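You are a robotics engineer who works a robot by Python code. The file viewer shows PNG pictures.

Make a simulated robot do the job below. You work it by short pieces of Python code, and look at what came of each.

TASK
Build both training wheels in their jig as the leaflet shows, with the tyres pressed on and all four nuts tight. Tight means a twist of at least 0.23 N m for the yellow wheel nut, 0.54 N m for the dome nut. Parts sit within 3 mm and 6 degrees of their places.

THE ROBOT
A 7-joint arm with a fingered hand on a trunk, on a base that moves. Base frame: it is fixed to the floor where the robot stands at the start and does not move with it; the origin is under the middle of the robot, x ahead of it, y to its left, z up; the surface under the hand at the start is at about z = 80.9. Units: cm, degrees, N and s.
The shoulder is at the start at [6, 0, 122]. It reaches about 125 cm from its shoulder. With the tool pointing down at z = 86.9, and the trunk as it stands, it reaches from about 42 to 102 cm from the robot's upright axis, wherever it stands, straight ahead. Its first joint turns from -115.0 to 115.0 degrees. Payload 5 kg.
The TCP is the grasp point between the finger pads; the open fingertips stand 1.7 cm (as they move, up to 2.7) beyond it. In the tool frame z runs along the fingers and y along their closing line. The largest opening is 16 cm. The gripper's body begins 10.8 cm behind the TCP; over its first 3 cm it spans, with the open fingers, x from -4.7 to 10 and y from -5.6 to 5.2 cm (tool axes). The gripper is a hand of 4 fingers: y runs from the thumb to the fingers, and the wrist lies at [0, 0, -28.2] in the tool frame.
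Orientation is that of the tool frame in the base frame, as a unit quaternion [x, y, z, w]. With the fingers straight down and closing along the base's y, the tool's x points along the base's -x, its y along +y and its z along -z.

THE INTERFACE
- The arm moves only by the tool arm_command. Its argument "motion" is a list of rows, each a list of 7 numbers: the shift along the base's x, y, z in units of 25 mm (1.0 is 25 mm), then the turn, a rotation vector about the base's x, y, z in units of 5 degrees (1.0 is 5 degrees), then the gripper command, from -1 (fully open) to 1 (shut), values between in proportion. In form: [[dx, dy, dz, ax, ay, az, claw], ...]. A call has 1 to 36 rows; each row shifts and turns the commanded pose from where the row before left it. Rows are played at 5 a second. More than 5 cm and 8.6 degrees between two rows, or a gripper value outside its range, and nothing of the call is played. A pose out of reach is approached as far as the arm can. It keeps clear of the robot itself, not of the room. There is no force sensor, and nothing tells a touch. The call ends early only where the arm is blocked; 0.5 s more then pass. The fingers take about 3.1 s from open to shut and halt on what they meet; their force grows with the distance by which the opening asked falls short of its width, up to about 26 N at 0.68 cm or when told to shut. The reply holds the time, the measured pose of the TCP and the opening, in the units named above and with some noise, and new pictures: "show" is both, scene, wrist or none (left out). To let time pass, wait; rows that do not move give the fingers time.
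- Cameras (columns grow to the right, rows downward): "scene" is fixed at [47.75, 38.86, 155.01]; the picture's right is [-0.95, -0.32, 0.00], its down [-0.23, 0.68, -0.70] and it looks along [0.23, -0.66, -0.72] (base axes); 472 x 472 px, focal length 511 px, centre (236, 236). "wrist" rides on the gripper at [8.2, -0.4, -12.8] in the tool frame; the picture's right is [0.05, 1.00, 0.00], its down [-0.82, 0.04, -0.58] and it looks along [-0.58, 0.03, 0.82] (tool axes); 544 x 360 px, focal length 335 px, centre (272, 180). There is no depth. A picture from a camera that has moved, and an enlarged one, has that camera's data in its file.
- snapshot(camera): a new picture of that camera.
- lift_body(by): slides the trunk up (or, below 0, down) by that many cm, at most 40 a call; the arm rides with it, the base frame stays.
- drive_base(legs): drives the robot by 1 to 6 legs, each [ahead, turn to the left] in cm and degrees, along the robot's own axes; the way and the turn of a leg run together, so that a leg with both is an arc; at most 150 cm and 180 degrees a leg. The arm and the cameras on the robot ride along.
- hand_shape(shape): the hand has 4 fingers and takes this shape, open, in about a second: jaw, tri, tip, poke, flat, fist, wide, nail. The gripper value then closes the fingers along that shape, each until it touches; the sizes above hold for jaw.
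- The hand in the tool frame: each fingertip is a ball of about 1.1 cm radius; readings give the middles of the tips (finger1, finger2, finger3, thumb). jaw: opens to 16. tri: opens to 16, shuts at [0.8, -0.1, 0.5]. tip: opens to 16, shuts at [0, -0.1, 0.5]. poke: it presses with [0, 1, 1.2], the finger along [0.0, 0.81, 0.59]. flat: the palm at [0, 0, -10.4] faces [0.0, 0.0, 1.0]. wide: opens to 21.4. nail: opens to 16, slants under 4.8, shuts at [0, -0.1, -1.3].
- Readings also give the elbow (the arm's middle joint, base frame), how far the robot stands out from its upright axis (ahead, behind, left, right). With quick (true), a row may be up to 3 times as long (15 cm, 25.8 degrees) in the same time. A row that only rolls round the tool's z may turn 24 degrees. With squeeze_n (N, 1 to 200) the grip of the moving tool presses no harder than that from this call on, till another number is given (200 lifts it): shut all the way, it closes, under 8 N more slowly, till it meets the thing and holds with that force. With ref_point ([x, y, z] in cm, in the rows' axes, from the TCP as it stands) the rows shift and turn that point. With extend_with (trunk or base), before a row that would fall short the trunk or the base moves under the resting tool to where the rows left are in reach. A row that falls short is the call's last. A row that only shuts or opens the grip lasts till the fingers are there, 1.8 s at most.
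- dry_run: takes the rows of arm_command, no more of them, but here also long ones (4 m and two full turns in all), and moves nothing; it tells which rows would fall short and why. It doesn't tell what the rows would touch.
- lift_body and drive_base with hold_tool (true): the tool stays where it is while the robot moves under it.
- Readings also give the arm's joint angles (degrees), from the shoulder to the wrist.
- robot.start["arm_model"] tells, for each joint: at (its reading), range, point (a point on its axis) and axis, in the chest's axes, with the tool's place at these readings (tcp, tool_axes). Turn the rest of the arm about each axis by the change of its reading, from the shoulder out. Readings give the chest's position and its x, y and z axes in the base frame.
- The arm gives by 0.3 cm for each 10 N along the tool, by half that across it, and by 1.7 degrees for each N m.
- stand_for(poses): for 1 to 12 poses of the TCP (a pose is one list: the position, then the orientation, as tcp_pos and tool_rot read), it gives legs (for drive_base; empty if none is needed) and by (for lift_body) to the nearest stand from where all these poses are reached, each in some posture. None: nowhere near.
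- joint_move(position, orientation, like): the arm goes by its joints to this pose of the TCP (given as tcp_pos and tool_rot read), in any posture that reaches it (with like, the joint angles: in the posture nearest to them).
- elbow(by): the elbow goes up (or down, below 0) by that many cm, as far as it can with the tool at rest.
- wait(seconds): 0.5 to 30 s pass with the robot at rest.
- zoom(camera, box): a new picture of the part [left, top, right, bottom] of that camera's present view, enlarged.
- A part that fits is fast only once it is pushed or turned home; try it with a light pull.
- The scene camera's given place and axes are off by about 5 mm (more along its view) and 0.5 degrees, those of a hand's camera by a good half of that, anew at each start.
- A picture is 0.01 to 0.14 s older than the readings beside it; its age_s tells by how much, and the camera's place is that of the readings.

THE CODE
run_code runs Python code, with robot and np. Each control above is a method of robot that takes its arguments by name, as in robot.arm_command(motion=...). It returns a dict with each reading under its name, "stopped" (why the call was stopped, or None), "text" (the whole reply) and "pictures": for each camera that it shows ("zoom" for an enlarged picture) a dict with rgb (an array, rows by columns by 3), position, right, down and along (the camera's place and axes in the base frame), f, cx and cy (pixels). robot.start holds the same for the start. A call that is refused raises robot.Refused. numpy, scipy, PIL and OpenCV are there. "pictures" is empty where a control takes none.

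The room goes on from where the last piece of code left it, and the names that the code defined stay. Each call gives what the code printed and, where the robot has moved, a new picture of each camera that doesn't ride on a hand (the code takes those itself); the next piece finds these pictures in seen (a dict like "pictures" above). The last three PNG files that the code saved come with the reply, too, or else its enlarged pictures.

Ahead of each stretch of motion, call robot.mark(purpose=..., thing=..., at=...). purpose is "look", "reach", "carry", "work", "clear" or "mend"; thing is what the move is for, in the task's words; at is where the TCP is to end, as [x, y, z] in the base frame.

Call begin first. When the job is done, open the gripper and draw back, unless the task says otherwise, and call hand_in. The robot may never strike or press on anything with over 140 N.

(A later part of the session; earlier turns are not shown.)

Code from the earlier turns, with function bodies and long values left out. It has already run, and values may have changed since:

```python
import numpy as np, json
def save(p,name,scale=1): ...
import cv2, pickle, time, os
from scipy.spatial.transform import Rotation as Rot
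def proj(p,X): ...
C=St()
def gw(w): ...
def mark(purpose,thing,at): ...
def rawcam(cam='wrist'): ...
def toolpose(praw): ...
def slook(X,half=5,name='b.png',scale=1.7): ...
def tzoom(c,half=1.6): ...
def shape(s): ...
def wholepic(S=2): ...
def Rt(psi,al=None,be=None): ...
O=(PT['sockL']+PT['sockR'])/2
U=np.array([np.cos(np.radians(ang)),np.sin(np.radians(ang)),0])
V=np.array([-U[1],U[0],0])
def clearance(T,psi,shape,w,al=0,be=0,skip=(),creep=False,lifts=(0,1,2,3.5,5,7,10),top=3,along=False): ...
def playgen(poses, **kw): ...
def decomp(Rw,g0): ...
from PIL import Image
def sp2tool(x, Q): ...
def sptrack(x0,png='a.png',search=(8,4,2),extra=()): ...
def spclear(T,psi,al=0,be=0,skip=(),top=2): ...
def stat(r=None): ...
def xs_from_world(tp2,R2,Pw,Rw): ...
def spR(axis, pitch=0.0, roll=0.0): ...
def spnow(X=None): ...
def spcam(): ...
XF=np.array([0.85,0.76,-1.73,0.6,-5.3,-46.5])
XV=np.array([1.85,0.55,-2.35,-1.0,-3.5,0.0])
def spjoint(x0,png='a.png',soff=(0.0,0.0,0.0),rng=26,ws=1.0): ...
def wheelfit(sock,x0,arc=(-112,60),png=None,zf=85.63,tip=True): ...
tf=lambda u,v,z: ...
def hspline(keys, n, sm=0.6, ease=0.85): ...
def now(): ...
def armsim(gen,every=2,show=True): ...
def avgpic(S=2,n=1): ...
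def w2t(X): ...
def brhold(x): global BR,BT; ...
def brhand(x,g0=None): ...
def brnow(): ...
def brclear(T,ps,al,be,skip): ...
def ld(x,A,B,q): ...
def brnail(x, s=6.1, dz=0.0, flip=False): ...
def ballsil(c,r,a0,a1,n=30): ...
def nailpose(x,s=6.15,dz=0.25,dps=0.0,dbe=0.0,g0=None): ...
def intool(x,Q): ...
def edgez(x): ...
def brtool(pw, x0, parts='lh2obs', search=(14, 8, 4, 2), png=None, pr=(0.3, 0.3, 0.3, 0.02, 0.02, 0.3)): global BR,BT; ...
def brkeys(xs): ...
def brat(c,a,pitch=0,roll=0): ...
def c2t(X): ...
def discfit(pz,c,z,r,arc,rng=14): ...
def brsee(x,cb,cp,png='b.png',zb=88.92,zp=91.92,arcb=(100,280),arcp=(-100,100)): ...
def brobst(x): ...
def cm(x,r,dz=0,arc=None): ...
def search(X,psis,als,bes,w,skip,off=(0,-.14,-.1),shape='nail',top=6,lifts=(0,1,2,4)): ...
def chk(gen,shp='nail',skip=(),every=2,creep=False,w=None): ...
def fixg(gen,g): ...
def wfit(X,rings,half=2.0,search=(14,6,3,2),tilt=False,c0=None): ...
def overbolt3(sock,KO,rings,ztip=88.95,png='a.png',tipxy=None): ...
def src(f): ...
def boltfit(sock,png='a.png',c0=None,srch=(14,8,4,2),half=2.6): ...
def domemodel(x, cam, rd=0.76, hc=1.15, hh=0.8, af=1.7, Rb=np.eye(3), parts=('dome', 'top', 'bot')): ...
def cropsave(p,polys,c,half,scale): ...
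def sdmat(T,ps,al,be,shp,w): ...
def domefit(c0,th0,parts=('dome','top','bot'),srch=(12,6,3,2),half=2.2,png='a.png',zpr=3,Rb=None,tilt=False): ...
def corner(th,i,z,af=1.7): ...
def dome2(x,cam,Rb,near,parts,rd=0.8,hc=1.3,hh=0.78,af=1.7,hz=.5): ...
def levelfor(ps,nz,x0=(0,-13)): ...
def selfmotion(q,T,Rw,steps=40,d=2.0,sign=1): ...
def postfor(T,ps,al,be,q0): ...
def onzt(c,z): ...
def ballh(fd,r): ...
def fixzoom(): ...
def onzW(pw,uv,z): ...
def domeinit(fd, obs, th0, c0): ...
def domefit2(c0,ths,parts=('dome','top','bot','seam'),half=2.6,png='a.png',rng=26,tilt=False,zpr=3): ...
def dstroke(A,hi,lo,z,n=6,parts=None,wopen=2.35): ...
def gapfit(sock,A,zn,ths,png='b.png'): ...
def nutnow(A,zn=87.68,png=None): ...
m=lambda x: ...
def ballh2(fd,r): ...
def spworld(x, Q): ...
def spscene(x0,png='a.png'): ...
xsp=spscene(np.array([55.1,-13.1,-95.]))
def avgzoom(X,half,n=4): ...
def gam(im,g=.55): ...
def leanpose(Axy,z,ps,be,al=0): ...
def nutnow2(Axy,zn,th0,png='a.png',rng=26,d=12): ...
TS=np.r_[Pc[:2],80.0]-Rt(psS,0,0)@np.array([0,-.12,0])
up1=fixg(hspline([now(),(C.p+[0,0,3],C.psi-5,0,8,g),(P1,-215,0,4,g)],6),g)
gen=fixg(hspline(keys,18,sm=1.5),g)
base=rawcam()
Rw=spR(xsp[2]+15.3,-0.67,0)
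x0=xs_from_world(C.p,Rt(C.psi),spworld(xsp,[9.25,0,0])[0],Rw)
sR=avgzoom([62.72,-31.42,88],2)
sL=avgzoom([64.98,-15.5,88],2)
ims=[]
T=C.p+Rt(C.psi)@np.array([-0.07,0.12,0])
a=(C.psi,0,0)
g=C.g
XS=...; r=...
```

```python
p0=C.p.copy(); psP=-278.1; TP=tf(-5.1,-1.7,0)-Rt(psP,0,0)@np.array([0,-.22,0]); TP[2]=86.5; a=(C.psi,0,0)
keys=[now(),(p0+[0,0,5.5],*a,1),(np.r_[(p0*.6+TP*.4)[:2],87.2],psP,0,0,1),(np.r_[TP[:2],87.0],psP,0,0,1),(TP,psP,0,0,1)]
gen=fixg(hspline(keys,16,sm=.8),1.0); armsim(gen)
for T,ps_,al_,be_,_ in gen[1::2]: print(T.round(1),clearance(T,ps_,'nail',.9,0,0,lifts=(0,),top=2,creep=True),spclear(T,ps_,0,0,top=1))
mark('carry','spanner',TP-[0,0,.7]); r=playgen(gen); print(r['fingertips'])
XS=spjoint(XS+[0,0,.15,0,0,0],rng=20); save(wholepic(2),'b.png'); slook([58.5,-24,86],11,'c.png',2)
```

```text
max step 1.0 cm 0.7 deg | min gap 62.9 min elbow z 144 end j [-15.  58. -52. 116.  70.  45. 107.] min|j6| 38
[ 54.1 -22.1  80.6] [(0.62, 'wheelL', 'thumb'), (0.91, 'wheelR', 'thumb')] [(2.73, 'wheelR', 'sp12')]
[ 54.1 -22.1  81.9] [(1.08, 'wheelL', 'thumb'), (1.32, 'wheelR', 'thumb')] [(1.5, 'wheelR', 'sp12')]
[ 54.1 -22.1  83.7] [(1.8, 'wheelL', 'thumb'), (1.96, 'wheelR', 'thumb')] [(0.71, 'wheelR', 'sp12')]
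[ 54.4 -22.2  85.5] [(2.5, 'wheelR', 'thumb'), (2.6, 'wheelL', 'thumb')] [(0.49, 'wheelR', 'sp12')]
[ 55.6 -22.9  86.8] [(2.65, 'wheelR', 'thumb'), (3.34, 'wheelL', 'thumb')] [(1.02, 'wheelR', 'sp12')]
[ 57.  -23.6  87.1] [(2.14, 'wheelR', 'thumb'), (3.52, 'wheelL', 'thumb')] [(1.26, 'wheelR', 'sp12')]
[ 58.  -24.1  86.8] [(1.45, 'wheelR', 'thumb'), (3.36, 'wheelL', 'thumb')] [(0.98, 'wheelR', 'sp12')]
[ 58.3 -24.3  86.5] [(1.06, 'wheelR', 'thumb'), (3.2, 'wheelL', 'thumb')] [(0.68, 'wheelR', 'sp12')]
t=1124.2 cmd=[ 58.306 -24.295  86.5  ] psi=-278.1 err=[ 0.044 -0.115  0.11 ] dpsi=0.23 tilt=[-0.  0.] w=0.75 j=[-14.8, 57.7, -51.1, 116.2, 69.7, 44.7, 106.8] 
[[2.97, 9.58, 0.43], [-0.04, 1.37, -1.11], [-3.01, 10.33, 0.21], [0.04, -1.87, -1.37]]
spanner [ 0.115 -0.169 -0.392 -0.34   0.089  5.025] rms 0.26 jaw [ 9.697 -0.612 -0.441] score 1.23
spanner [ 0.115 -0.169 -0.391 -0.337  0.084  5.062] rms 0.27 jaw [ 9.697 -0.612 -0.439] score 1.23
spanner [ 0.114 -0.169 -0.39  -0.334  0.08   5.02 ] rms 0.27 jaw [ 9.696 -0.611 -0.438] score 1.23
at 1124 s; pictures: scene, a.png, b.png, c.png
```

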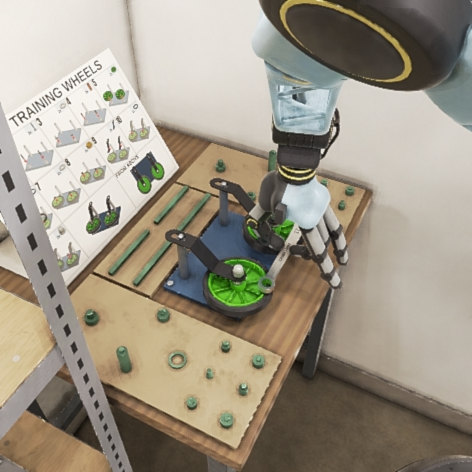

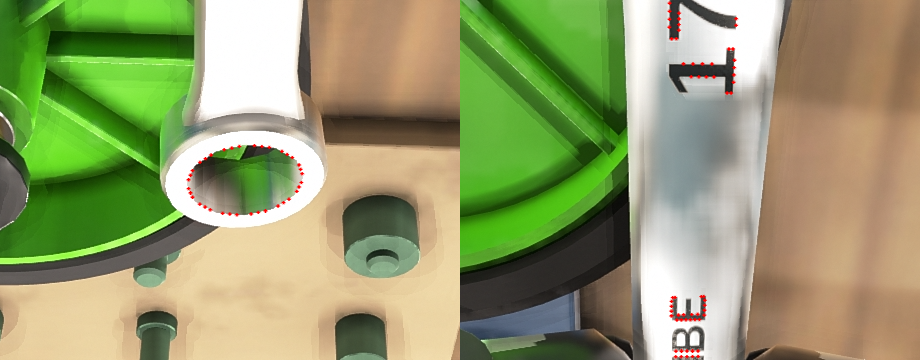

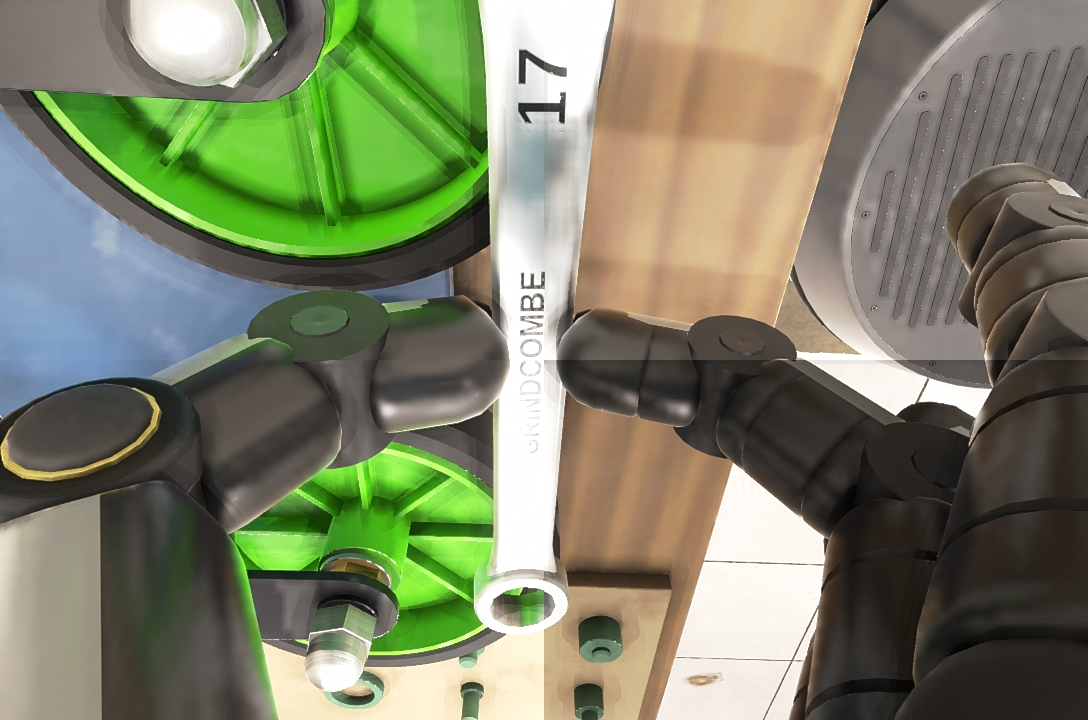

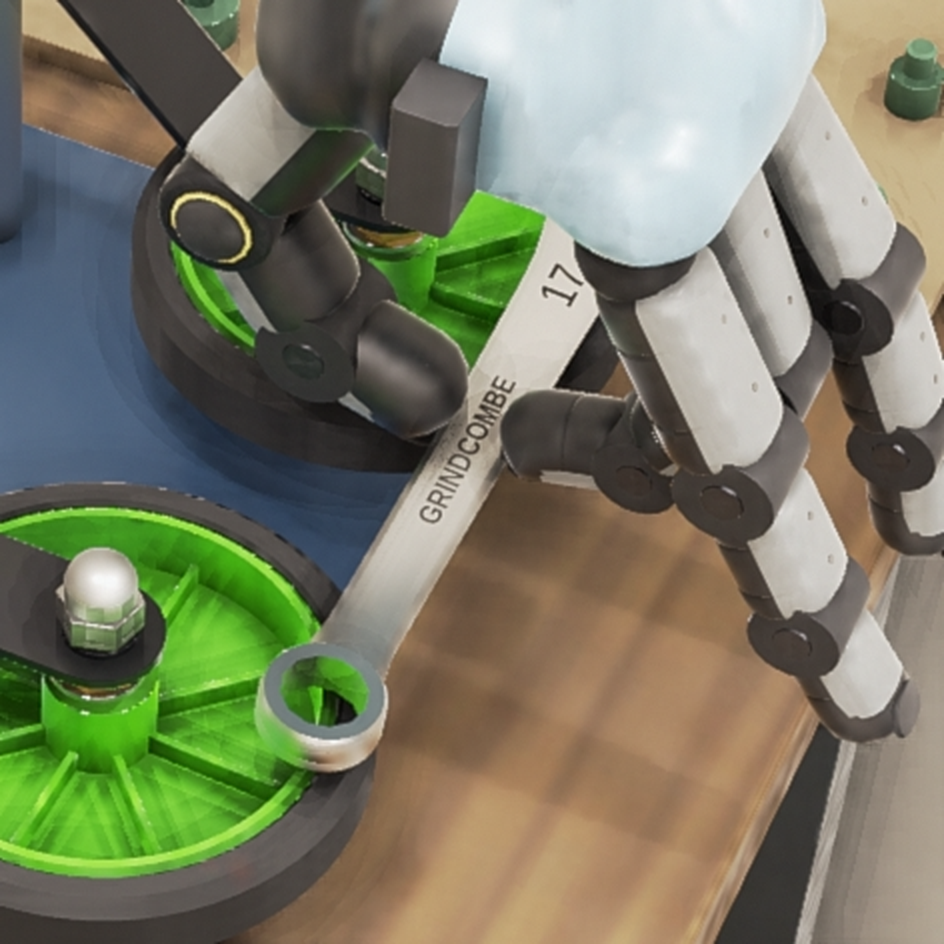

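```python
p0=C.p.copy(); a=(C.psi,0,0)
r=playgen([(p0-[0,0,dz],*a,1.0) for dz in (.25,.55,.8)]); XS=spjoint(XS,rng=20,png=None)
r=playgen([(C.p.copy(),*a,gw(w_)) for w_ in (1.3,1.7,2.2,2.7)]); print(r['fingertips']); XS=spjoint(XS,rng=20)
base=rawcam(); tp,R=toolpose(base); print('spanner mid',tp+R@XS[:3], [(round((tp+R@sp2tool(XS,[s_,0,0])[0]-O)@U,2),round((tp+R@sp2tool(XS,[s_,0,0])[0]-O)@V,2)) for s_ in (0,7.4,18.3)])
ps_=[tzoom(c2t([64.9,-15.4,87.9])[0],1.5) for k in range(4)]; im=np.mean([q['rgb'] for q in ps_],0); Image.fromarray(cv2.resize(gam(im,.6),None,fx=2.4,fy=2.4,interpolation=cv2.INTER_CUBIC)).save('b.png'); slook([58.5,-24,86],11,'c.png',2)
```

```text
t=1125.4 cmd=[ 58.306 -24.295  85.7  ] psi=-278.1 err=[-0.056 -0.125  0.16 ] dpsi=0.23 tilt=[-0.  0.] w=0.75 j=[-14.3, 58.2, -50.5, 116.0, 70.3, 44.3, 106.4] 
spanner [ 0.117 -0.166 -0.398 -0.365 -0.05   4.638] rms 0.28 jaw [ 9.699 -0.614 -0.421] score 1.21
spanner [ 0.118 -0.167 -0.399 -0.365 -0.049  4.637] rms 0.31 jaw [ 9.7   -0.614 -0.422] score 1.2
spanner [ 0.118 -0.166 -0.399 -0.368 -0.048  4.627] rms 0.31 jaw [ 9.7   -0.614 -0.422] score 1.2
t=1127.6 cmd=[ 58.306 -24.295  85.7  ] psi=-278.1 err=[-0.046 -0.125  0.17 ] dpsi=0.23 tilt=[-0.  0.] w=2.51 j=[-14.4, 58.2, -50.5, 116.0, 70.3, 44.2, 106.4] 
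[[3.02, 12.37, -1.5], [0.0, 2.39, -1.1], [-3.02, 12.47, -1.54], [0.01, -2.52, -1.42]]
spanner [ 0.128 -0.165 -0.306 -0.264 -0.025  0.495] rms 0.26 jaw [ 9.71  -0.597 -0.305] score 1.22
spanner [ 0.127 -0.165 -0.304 -0.262 -0.034  0.482] rms 0.26 jaw [ 9.709 -0.597 -0.301] score 1.22
spanner [ 0.127 -0.165 -0.304 -0.266 -0.032  0.472] rms 0.26 jaw [ 9.71  -0.598 -0.302] score 1.22
spanner mid [ 58.574 -24.339  86.171] [(np.float64(-5.14), np.float64(7.54)), (np.float64(-5.07), np.float64(0.14)), (np.float64(-4.96), np.float64(-10.76))]
at 1128 s; pictures: scene, a.png, b.png, c.png
```

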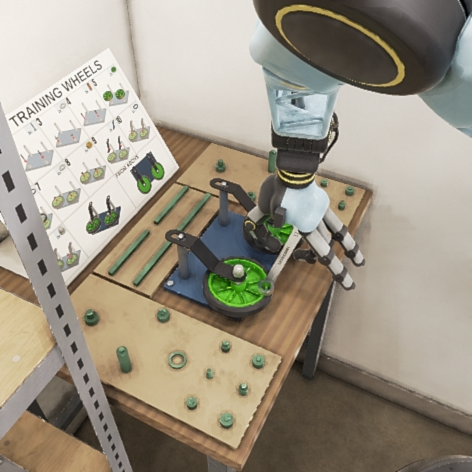

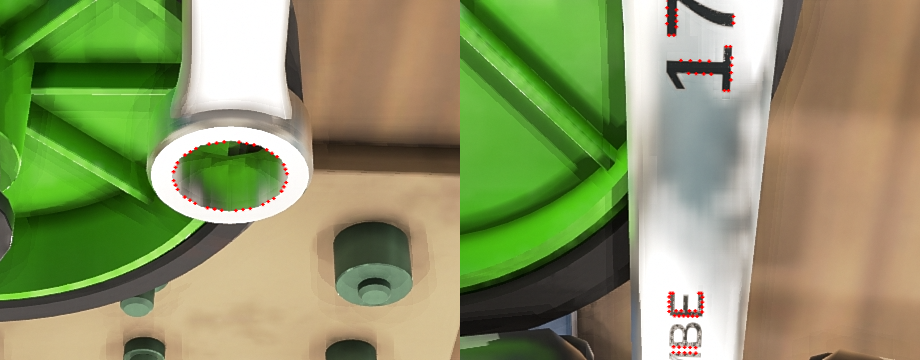

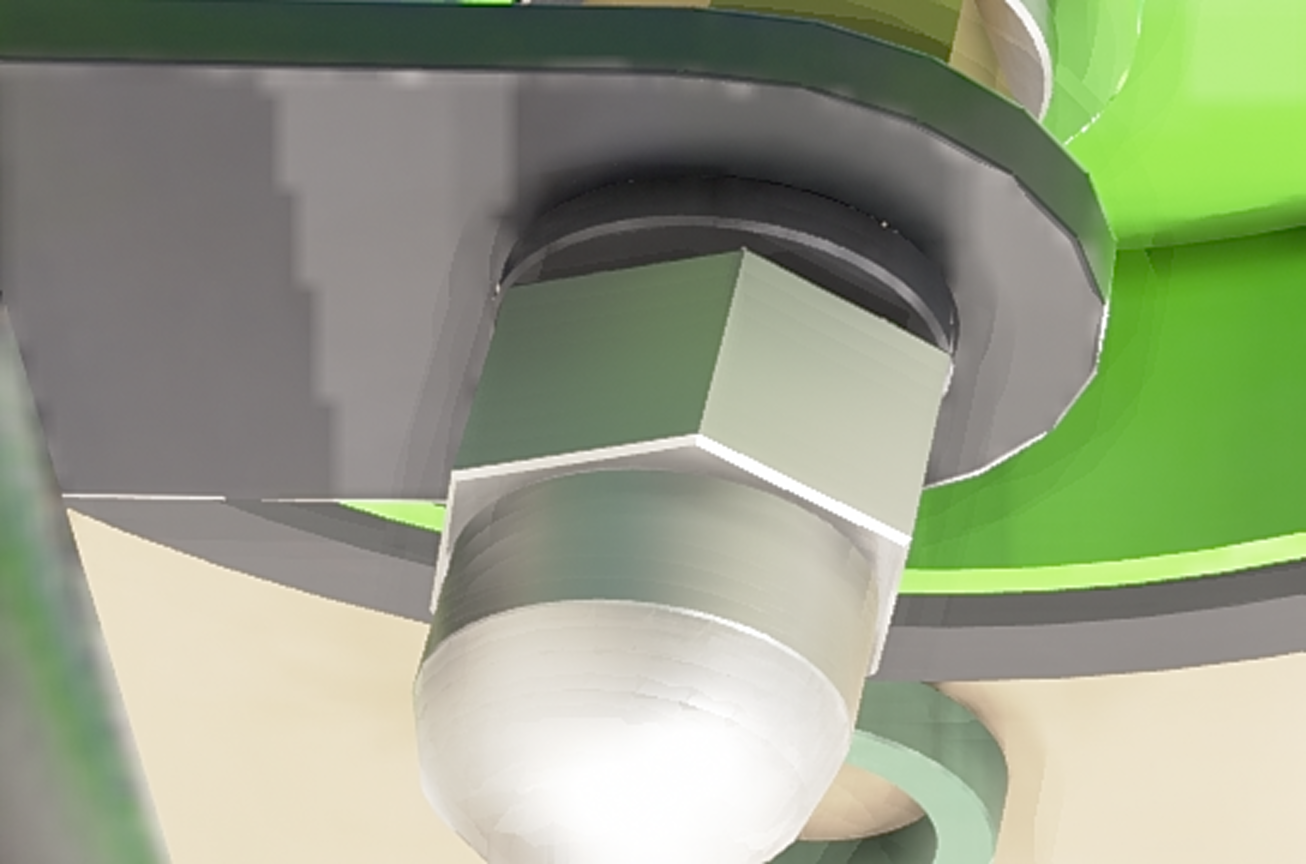

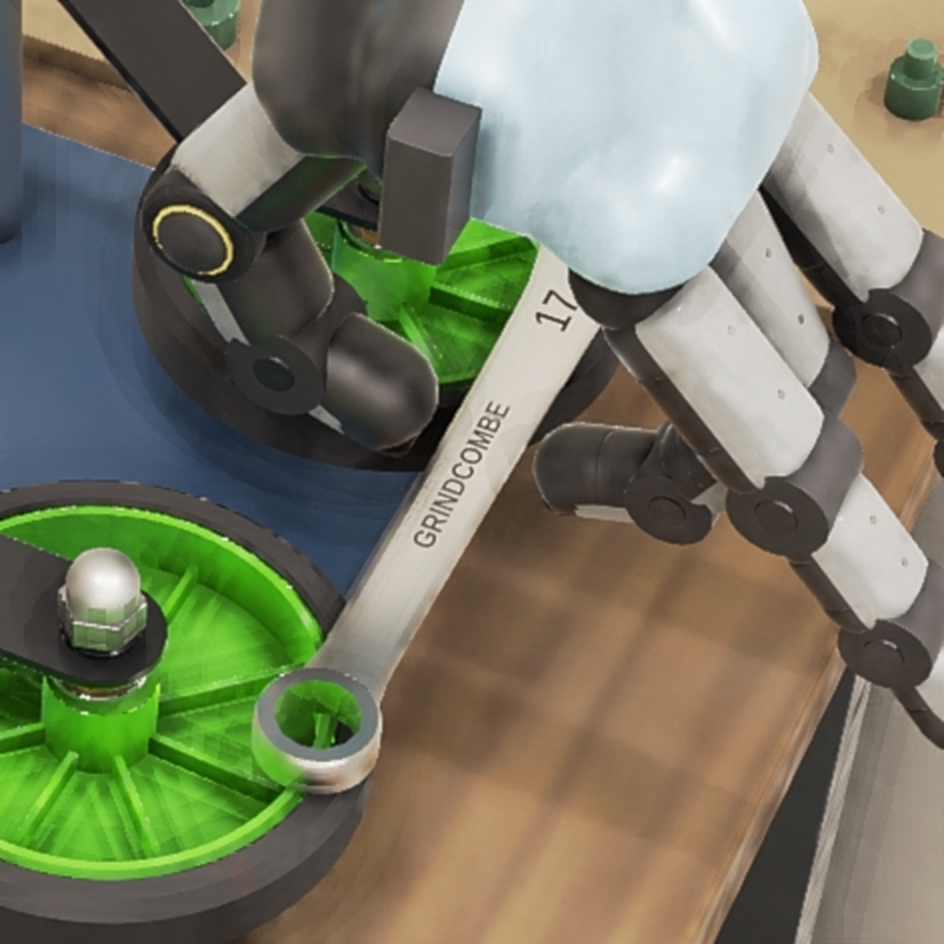

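```python
PS=C.p+Rt(C.psi)@sp2tool(XS,[7.4,0,0])[0]; psC=C.psi-XS[3]*-1*0; TC=PS-Rt(psC,0,0)@np.array([0,-.1,-.9]); print(PS,TC)
for w_ in (2.6,1.5,0.15,-1): print(w_,clearance(TC+[0,0,.15],psC,'jaw',w_,0,0,lifts=(0,.5,1,2,3),top=4))
print(clearance(np.r_[TC[:2],90.0],psC,'jaw',16,0,0,lifts=(-1,0),top=3))
for dz,al in ((1.0,0),(1.8,12),(2.6,25),(3.4,38),(4,48)):
    X=XV+(XF-XV)*al/48; T=PS+[0,0,1.0+dz]-Rt(psC,al,3)@sp2tool(X,[7.4,0,0])[0]; print(dz,al,T.round(2),clearance(T,psC,'jaw',-1,al,3,lifts=(0,),top=3))
```

```text
[ 58.704 -22.612  86.007] [ 58.605 -22.598  85.107]
2.6 [(0.53, 'wheelL', 'thumb'), (0.58, 'wheelR', 'thumb'), (2.32, 'plate', 'thumb'), (5.06, 'bkL', 'thumb')]
1.5 [(0.65, 'wheelL', 'thumb'), (0.69, 'wheelR', 'thumb'), (2.4, 'plate', 'thumb'), (5.06, 'bkL', 'thumb')]
0.15 [(0.73, 'wheelL', 'outer'), (0.75, 'wheelR', 'outer'), (2.61, 'plate', 'thumb'), (5.07, 'bkL', 'thumb')]
-1 [(0.29, 'wheelL', 'outer'), (0.31, 'wheelR', 'outer'), (2.87, 'plate', 'thumb'), (4.64, 'bkL', 'outer')]
[(2.6, 'wheelL', 'thumb'), (2.63, 'wheelR', 'thumb'), (5.23, 'bkL', 'thumb')]
1.0 0 [ 59.26 -22.82  85.55] [(-0.3, 'wheelR', 'outer'), (-0.11, 'wheelL', 'outer'), (2.85, 'plate', 'thumb')]
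1.8 12 [ 59.73 -23.12  86.68] [(-0.7, 'wheelR', 'outer'), (-0.37, 'wheelL', 'outer'), (3.59, 'bkR', 'outer')]
2.6 25 [ 60.12 -23.44  87.95] [(0.25, 'wheelL', 'outer'), (0.43, 'wheelR', 'outer'), (2.83, 'bkR', 'outer')]
3.4 38 [ 60.35 -23.73  89.29] [(1.49, 'wheelL', 'outer'), (1.73, 'wheelR', 'outer'), (2.55, 'bkR', 'outer')]
4 48 [ 60.42 -23.93  90.33] [(2.52, 'wheelL', 'outer'), (2.69, 'wheelR', 'outer'), (2.76, 'bkR', 'outer')]
at 1128 s; pictures: none, as the robot has not moved
```

```python
save(wholepic(2),'a.png'); slook([62,-23,86],16,'b.png',2)
s=robot.snapshot(camera='scene'); Image.fromarray(cv2.resize(s['pictures']['scene']['rgb'],None,fx=2,fy=2,interpolation=cv2.INTER_CUBIC)).save('c.png')
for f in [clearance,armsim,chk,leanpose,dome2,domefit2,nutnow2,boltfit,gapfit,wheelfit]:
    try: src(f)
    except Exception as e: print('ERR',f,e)
```

```text
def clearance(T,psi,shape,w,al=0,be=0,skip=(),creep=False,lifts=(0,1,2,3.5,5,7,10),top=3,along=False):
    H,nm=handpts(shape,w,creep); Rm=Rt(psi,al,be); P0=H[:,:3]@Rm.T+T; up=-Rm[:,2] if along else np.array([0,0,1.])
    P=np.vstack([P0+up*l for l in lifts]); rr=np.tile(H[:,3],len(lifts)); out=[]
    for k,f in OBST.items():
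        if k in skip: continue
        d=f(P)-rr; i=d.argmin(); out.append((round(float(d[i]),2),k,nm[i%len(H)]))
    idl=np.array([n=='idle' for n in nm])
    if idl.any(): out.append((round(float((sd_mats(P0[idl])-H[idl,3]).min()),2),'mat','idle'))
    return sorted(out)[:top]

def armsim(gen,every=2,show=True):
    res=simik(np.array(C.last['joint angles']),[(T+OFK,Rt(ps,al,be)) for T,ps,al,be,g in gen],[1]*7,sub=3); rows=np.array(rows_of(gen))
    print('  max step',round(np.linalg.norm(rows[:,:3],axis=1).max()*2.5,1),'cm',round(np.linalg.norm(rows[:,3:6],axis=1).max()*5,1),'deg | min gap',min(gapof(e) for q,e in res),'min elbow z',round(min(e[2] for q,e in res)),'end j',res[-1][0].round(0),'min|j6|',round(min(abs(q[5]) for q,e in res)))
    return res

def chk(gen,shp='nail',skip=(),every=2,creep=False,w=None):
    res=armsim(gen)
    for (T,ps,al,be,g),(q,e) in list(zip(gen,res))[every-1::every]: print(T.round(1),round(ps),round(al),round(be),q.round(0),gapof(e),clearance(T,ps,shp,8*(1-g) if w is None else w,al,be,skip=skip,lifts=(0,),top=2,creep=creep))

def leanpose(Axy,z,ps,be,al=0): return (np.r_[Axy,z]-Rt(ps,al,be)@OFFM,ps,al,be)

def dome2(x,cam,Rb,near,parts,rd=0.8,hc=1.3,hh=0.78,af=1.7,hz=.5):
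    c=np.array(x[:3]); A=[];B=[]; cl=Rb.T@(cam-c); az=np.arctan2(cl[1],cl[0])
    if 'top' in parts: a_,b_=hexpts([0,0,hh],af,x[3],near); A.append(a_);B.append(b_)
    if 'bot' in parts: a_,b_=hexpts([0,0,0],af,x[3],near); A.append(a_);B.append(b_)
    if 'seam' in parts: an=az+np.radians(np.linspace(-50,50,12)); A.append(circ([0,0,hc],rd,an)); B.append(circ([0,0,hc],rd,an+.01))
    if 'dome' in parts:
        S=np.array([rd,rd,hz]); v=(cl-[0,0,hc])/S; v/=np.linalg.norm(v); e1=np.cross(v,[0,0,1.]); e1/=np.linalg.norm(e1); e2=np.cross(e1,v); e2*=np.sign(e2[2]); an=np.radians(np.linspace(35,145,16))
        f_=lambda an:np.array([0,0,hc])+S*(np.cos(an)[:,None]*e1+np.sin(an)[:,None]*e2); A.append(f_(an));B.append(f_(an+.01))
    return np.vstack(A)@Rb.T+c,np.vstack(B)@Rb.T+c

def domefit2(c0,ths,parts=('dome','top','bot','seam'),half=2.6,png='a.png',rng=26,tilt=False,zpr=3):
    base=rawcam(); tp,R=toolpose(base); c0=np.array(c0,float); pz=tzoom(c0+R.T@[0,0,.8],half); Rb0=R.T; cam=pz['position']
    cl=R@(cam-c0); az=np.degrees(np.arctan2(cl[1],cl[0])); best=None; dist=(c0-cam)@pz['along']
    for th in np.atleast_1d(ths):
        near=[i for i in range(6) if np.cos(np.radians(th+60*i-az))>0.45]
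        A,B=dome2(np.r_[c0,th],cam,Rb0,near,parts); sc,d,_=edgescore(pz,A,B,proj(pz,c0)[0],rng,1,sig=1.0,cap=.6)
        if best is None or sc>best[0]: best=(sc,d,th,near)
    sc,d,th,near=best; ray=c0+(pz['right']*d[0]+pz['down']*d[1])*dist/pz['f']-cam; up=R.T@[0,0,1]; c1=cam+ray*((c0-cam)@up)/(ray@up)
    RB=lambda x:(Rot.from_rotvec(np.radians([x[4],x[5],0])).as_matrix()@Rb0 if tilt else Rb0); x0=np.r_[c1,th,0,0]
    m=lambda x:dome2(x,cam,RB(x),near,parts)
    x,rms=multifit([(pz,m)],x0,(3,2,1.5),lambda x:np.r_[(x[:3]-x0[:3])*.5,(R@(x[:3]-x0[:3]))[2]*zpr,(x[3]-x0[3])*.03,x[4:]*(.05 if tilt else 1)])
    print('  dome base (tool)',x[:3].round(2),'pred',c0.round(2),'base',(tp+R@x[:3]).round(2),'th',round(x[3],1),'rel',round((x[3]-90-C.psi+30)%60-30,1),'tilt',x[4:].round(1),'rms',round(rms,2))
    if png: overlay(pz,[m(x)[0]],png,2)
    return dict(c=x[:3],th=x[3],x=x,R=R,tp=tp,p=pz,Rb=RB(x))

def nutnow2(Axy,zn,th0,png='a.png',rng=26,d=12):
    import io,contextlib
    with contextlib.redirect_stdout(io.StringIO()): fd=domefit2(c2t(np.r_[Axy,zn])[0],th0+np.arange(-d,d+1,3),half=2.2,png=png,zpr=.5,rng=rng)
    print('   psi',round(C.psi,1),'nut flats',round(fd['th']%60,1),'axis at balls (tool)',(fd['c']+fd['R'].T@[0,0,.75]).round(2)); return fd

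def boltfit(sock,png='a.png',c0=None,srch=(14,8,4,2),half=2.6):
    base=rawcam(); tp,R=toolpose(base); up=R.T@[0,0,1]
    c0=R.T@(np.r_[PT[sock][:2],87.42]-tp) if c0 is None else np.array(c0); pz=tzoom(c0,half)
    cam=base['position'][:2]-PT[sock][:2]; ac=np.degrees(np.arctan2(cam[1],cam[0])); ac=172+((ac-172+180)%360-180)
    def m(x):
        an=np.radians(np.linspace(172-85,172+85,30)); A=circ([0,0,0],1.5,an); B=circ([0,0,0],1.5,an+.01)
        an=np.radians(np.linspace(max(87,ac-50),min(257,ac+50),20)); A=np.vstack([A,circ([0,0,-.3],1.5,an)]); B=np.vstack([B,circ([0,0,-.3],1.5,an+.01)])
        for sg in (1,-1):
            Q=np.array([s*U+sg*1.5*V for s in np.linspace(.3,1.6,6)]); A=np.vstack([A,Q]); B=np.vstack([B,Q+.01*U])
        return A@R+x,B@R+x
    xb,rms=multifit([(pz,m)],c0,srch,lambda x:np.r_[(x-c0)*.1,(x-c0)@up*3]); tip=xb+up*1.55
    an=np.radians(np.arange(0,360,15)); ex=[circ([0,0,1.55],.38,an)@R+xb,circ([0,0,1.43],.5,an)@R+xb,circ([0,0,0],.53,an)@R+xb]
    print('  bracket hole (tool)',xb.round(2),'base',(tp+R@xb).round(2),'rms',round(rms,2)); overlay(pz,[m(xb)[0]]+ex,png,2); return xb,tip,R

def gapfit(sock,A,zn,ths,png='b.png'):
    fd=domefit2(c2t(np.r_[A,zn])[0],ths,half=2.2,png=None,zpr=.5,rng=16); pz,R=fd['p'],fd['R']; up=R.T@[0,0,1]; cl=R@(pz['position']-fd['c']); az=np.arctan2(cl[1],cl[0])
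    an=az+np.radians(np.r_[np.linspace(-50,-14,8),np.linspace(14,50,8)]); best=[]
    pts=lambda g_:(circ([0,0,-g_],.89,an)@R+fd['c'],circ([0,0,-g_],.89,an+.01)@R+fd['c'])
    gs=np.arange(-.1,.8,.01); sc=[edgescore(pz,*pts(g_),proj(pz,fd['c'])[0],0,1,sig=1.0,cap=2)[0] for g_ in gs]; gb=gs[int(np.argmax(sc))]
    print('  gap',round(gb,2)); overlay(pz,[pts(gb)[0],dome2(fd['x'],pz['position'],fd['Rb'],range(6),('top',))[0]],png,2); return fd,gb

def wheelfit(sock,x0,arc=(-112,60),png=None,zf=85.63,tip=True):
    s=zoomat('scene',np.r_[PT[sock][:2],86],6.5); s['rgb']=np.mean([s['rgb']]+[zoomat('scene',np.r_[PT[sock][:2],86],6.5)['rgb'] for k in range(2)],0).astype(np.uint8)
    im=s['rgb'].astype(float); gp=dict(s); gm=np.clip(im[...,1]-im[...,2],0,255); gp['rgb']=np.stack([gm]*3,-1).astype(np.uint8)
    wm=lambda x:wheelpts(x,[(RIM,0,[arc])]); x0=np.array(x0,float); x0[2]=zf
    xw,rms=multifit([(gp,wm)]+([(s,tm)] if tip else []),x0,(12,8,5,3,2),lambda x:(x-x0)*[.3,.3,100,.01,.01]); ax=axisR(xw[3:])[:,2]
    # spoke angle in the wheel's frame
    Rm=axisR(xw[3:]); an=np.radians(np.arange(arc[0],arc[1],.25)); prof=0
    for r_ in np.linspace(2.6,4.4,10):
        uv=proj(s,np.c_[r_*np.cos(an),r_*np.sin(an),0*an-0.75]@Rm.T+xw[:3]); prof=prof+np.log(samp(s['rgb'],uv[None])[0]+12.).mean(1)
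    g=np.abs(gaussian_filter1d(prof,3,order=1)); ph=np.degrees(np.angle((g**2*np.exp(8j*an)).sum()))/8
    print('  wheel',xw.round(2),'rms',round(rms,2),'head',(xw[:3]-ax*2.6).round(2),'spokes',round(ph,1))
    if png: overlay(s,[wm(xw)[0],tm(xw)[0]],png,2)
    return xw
at 1128 s; pictures: a.png, b.png, c.png
```

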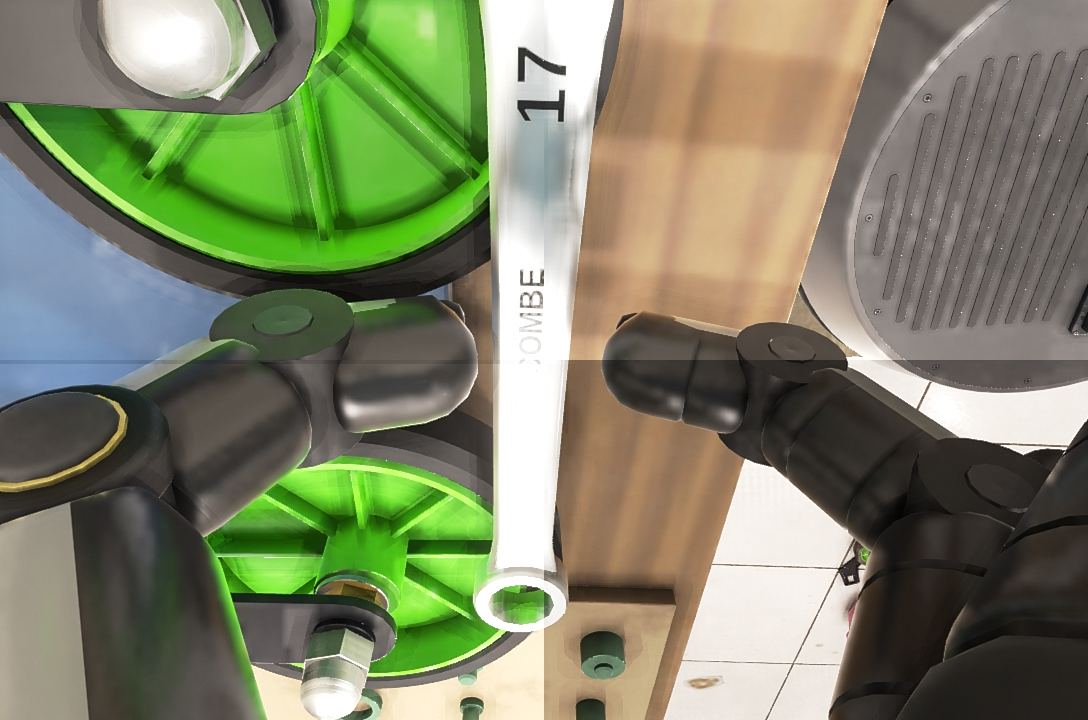

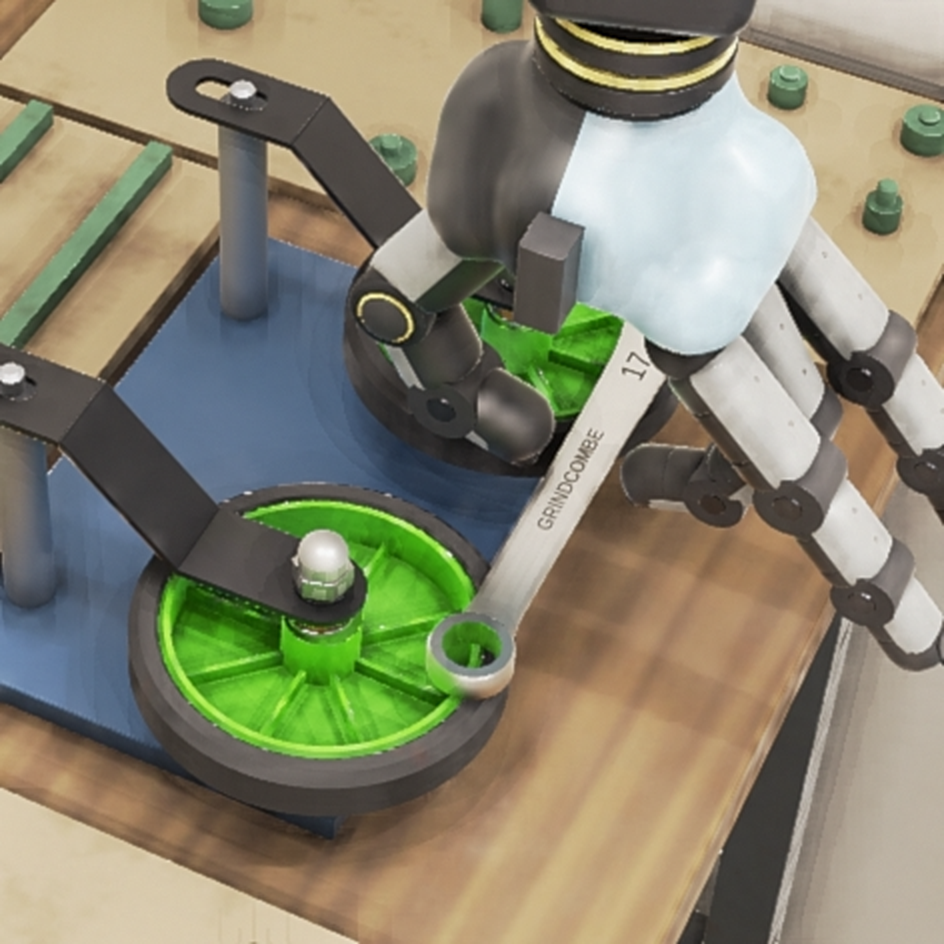

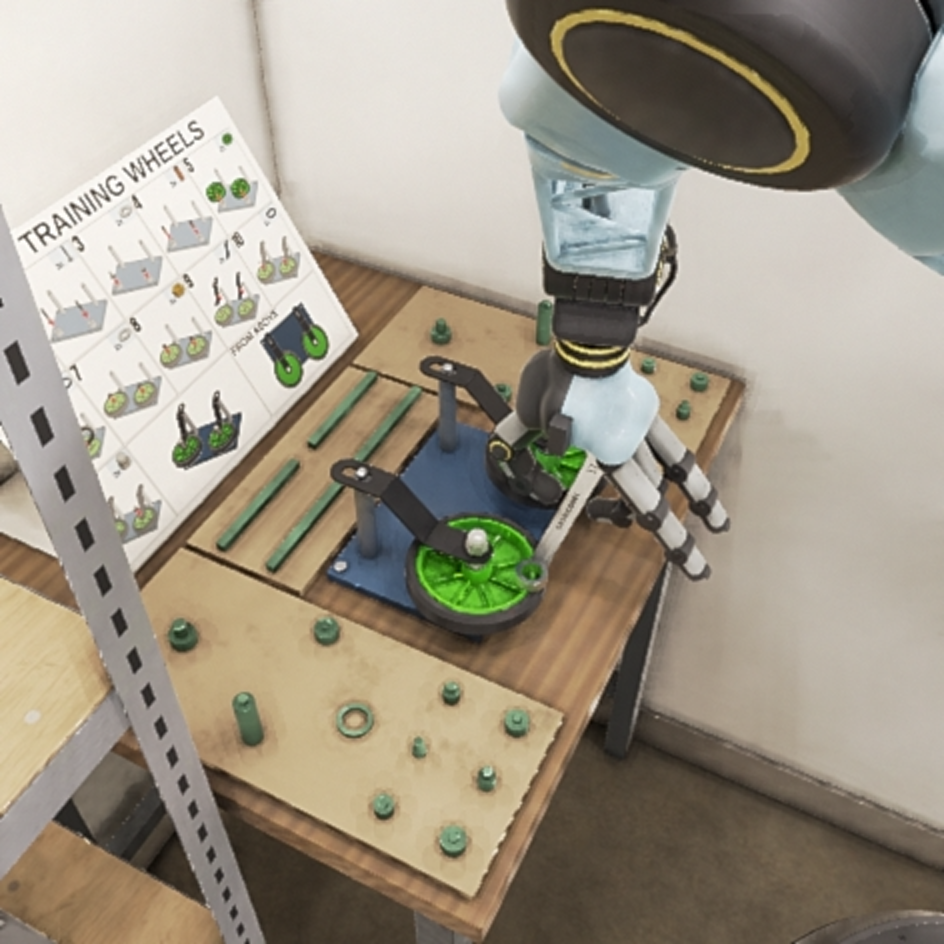

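```python
g=C.g; a=(C.psi,0,0); p0=C.p.copy(); print(TC,PS)
mark('reach','spanner',TC)
up=fixg(hspline([now(),(p0+[0,0,2.2],*a,g),(np.r_[TC[:2],90.0],*a,g)],5),g); r=playgen(up)
shape('jaw'); g=gw(2.5); n=13
gen=[(np.r_[TC[:2],90.0-1.2*((k+1)/n)**2],*a,float(-1+(g+1)*min(1,(k+1)/(n-1)))) for k in range(n)]
r=playgen(gen,squeeze_n=8); print(r['fingertips'])
Pw=PS.copy(); x0=XS.copy(); x0[:3]=Rt(C.psi).T@(p0+Rt(C.psi)@XS[:3]-C.p); print(x0.round(2))
XS=spjoint(x0,rng=20); print(sp2tool(XS,[7.4,0,0])[0]); save(wholepic(2),'b.png')
```

```text
[ 58.605 -22.598  85.107] [ 58.704 -22.612  86.007]
t=1129.1 cmd=[ 58.605 -22.598  90.   ] psi=-278.1 err=[ 0.085 -0.192  0.12 ] dpsi=0.23 tilt=[-0.09 -0.08] w=2.52 j=[-18.5, 54.7, -54.3, 117.3, 66.1, 46.5, 110.5] 
t=1137.3 cmd=[ 58.605 -22.598  88.8  ] psi=-278.1 err=[-0.015 -0.162  0.06 ] dpsi=0.23 tilt=[-0.  0.] w=2.88 j=[-17.7, 55.5, -53.0, 117.2, 67.3, 45.7, 109.8] 
[[2.97, 2.39, 0.62], [0.02, 2.34, 0.58], [-3.01, 2.47, 0.6], [-0.01, -2.7, 0.39]]
[ 1.85 -0.11  2.79 -0.26 -0.03  0.49]
spanner [ 1.81  -0.096  2.684 -0.197  0.175  0.729] rms 0.19 jaw [11.393 -0.517  2.649] score 0.9
spanner [ 1.806 -0.096  2.693 -0.195  0.143  0.714] rms 0.21 jaw [11.389 -0.517  2.664] score 0.9
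spanner [ 1.81  -0.096  2.682 -0.197  0.187  0.735] rms 0.21 jaw [11.393 -0.517  2.645] score 0.89
[-0.04  -0.09   2.689]
at 1137 s; pictures: scene, a.png, b.png
```

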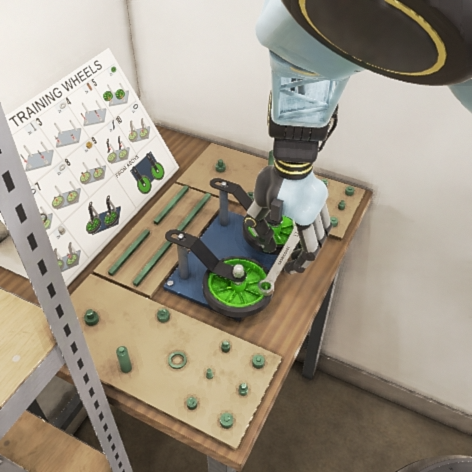

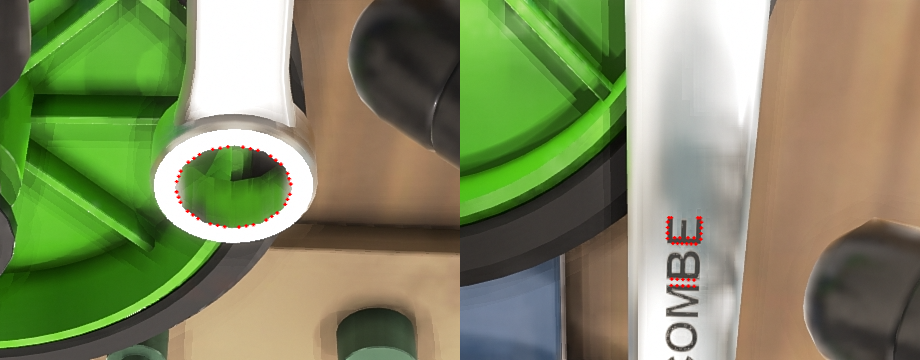

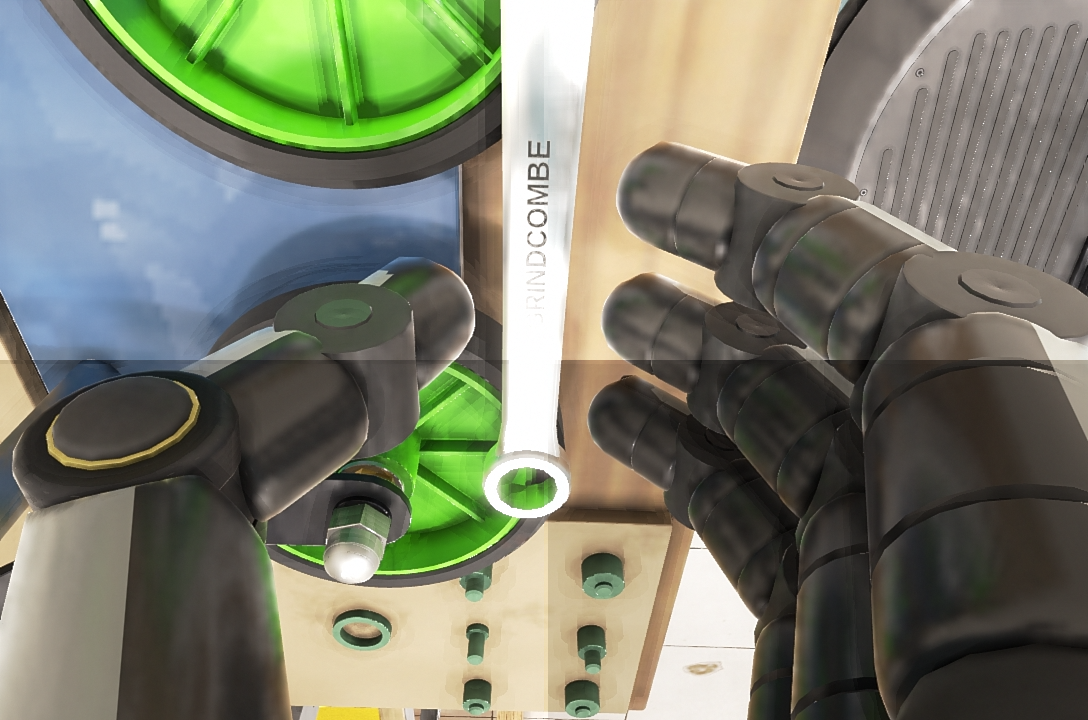

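```python
g=C.g; a=(C.psi,0,0)
gen=fixg(hspline([now(),(np.r_[TC[:2],85.15],*a,g)],7),g); r=playgen(gen); print(r['fingertips'])
x0=XS.copy(); x0[2]-=3.65; XS=spjoint(x0,rng=20,png=None)
if abs(XS[1]+.09)<.15 and abs(XS[2]+.97)<.25:
    p0=C.p.copy()
    r=playgen([(p0+[0,0,dz],*a,gw(w_)) for dz,w_ in ((0,1.8),(0,1.3),(0,0.8),(0.05,0.15),(0.1,0.15))],squeeze_n=8); print(r['fingertips'])
    XS=spjoint(XS+[0,0,-.3,0,0,0],rng=24); save(wholepic(2),'b.png'); slook([58.5,-23,86],9,'c.png',2)
```

```text
t=1139.0 cmd=[ 58.605 -22.598  85.15 ] psi=-278.1 err=[-0.075 -0.102  0.13 ] dpsi=0.23 tilt=[-0.  0.] w=2.45 j=[-15.9, 58.4, -50.0, 116.6, 71.2, 43.7, 107.2] 
[[2.96, 2.25, 0.71], [-0.03, 2.33, 0.7], [-3.07, 2.3, 0.51], [0.0, -2.57, 0.36]]
spanner [ 1.796 -0.127 -0.886 -0.241 -0.047  0.588] rms 0.2 jaw [11.379 -0.555 -0.882] score 1.0
spanner [ 1.796 -0.127 -0.886 -0.243 -0.048  0.543] rms 0.2 jaw [11.379 -0.556 -0.881] score 1.0
spanner [ 1.797 -0.128 -0.887 -0.244 -0.043  0.522] rms 0.21 jaw [11.38  -0.556 -0.883] score 1.0
t=1141.9 cmd=[ 58.605 -22.598  85.25 ] psi=-278.1 err=[-0.085 -0.092 -0.03 ] dpsi=0.23 tilt=[ 0.08 -0.09] w=0.11 j=[-15.9, 58.3, -50.1, 116.6, 71.1, 43.7, 107.2] 
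[[3.04, 0.92, 0.48], [0.0, 1.06, 0.61], [-3.02, 0.73, 0.55], [0.03, -0.92, 0.13]]
spanner [ 1.846  0.215 -1.233  0.182 -0.939  3.088] rms 0.16 jaw [11.431 -0.142 -1.097] score 0.76
spanner [ 1.842  0.224 -1.227 -0.006 -1.091  1.781] rms 0.22 jaw [11.425 -0.164 -1.057] score 0.73
spanner [ 1.824  0.241 -1.224 -0.133 -2.307 -0.901] rms 0.22 jaw [11.4   -0.169 -0.832] score 0.72
at 1142 s; pictures: scene, a.png, b.png, c.png
```

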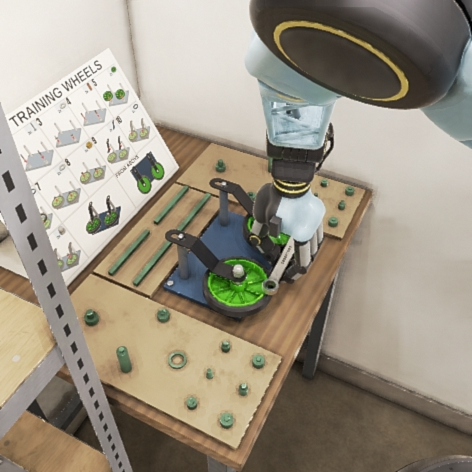

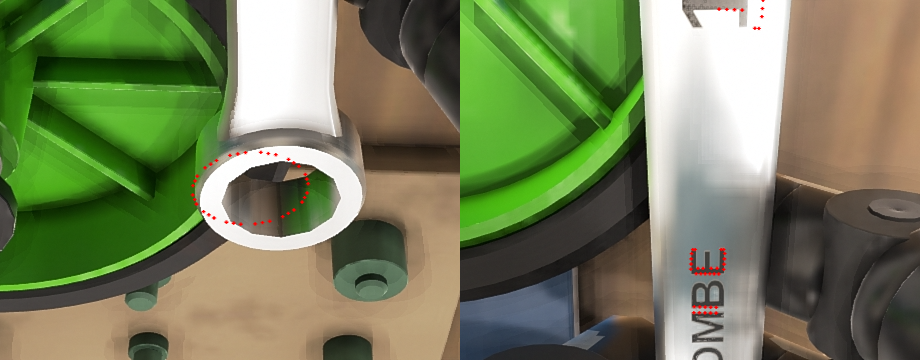

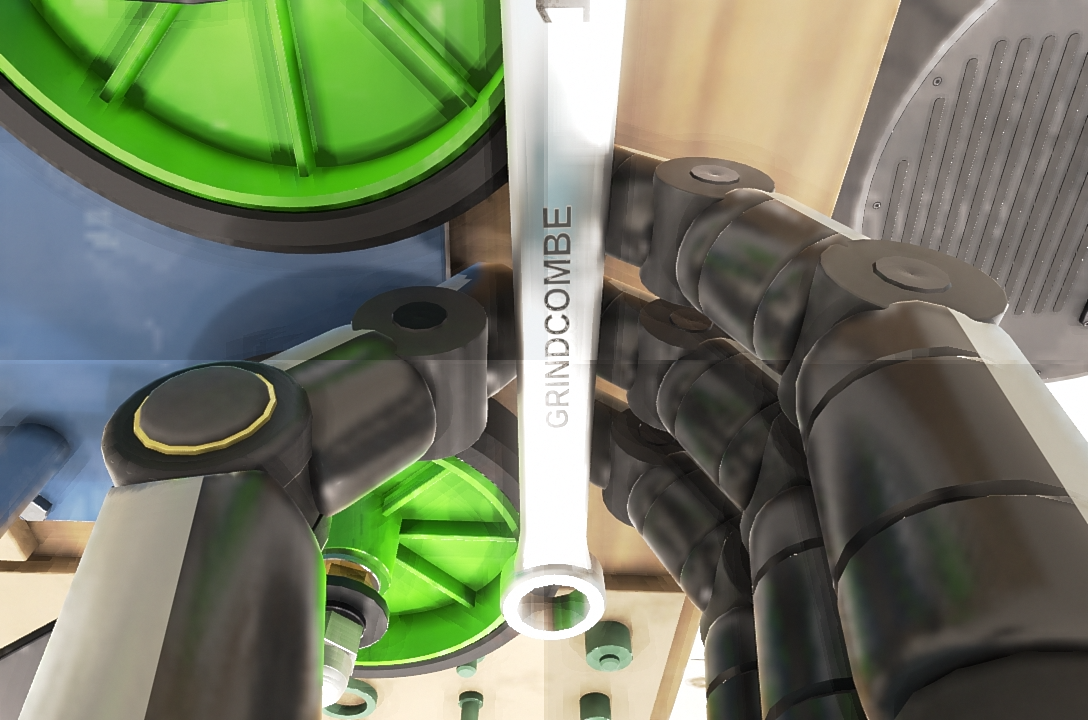

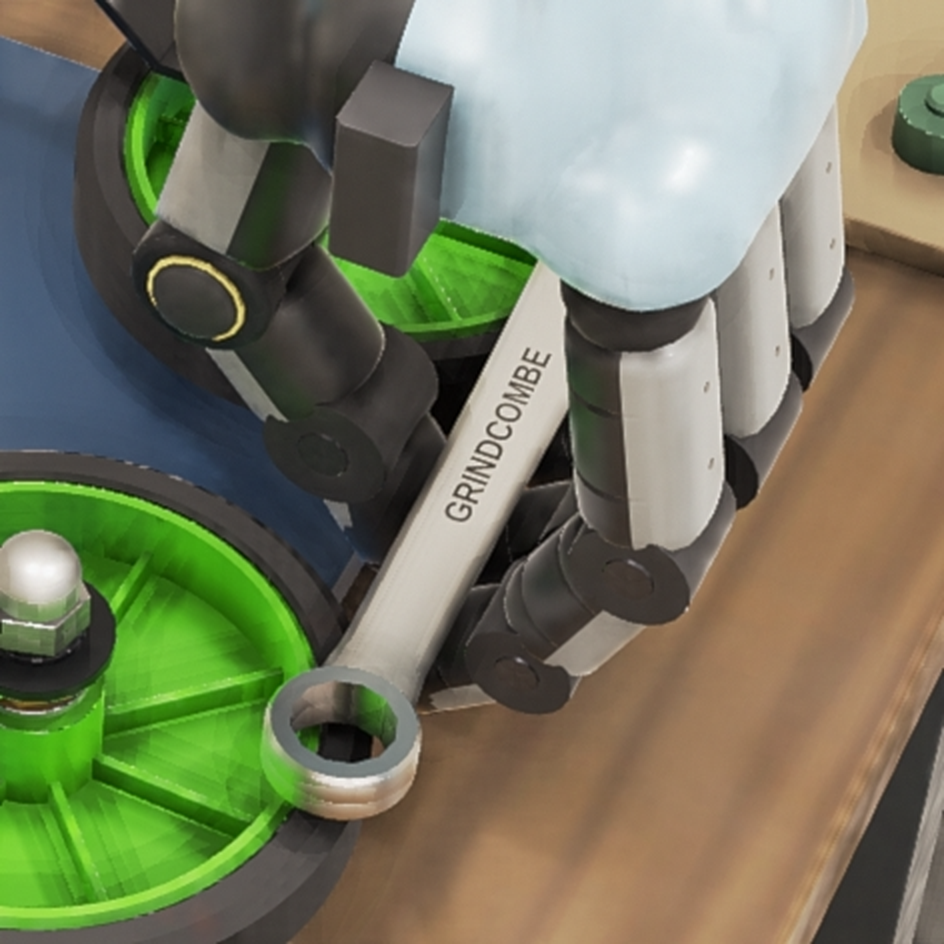

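```python
XS=spjoint([1.8,0.55,-2.0,-1,-4,0],rng=26); print(spnow(),spcam())
xw=wheelfit('sockL',[65.0,-15.46,85.63,0,0],arc=(-120,60),tip=False,png='b.png')
```

```text
spanner [ 1.864  0.229 -1.733 -0.373 -8.346  1.288] rms 0.3 jaw [11.346 -0.221 -0.351] score 0.49
spanner [ 1.66   0.208 -2.072  0.017 -4.773  7.999] rms 0.23 jaw [11.216 -0.174 -1.329] score 0.49
spanner [ 1.815  0.245 -1.597 -0.216 -9.541 -1.694] rms 0.32 jaw [11.264 -0.178  0.003] score 0.44
(array([ 57.225, -33.862,  85.601]), array([-82.427,  -8.346,   1.288])) (array([ 57.421, -33.924,  85.599]), array([-82.209,  -8.371,   1.353]))
  wheel [ 64.98 -15.4   85.63  -0.55  -0.42] rms 0.02 head [ 65.   -15.42  83.03] spokes -7.8
at 1142 s; pictures: a.png, b.png
```

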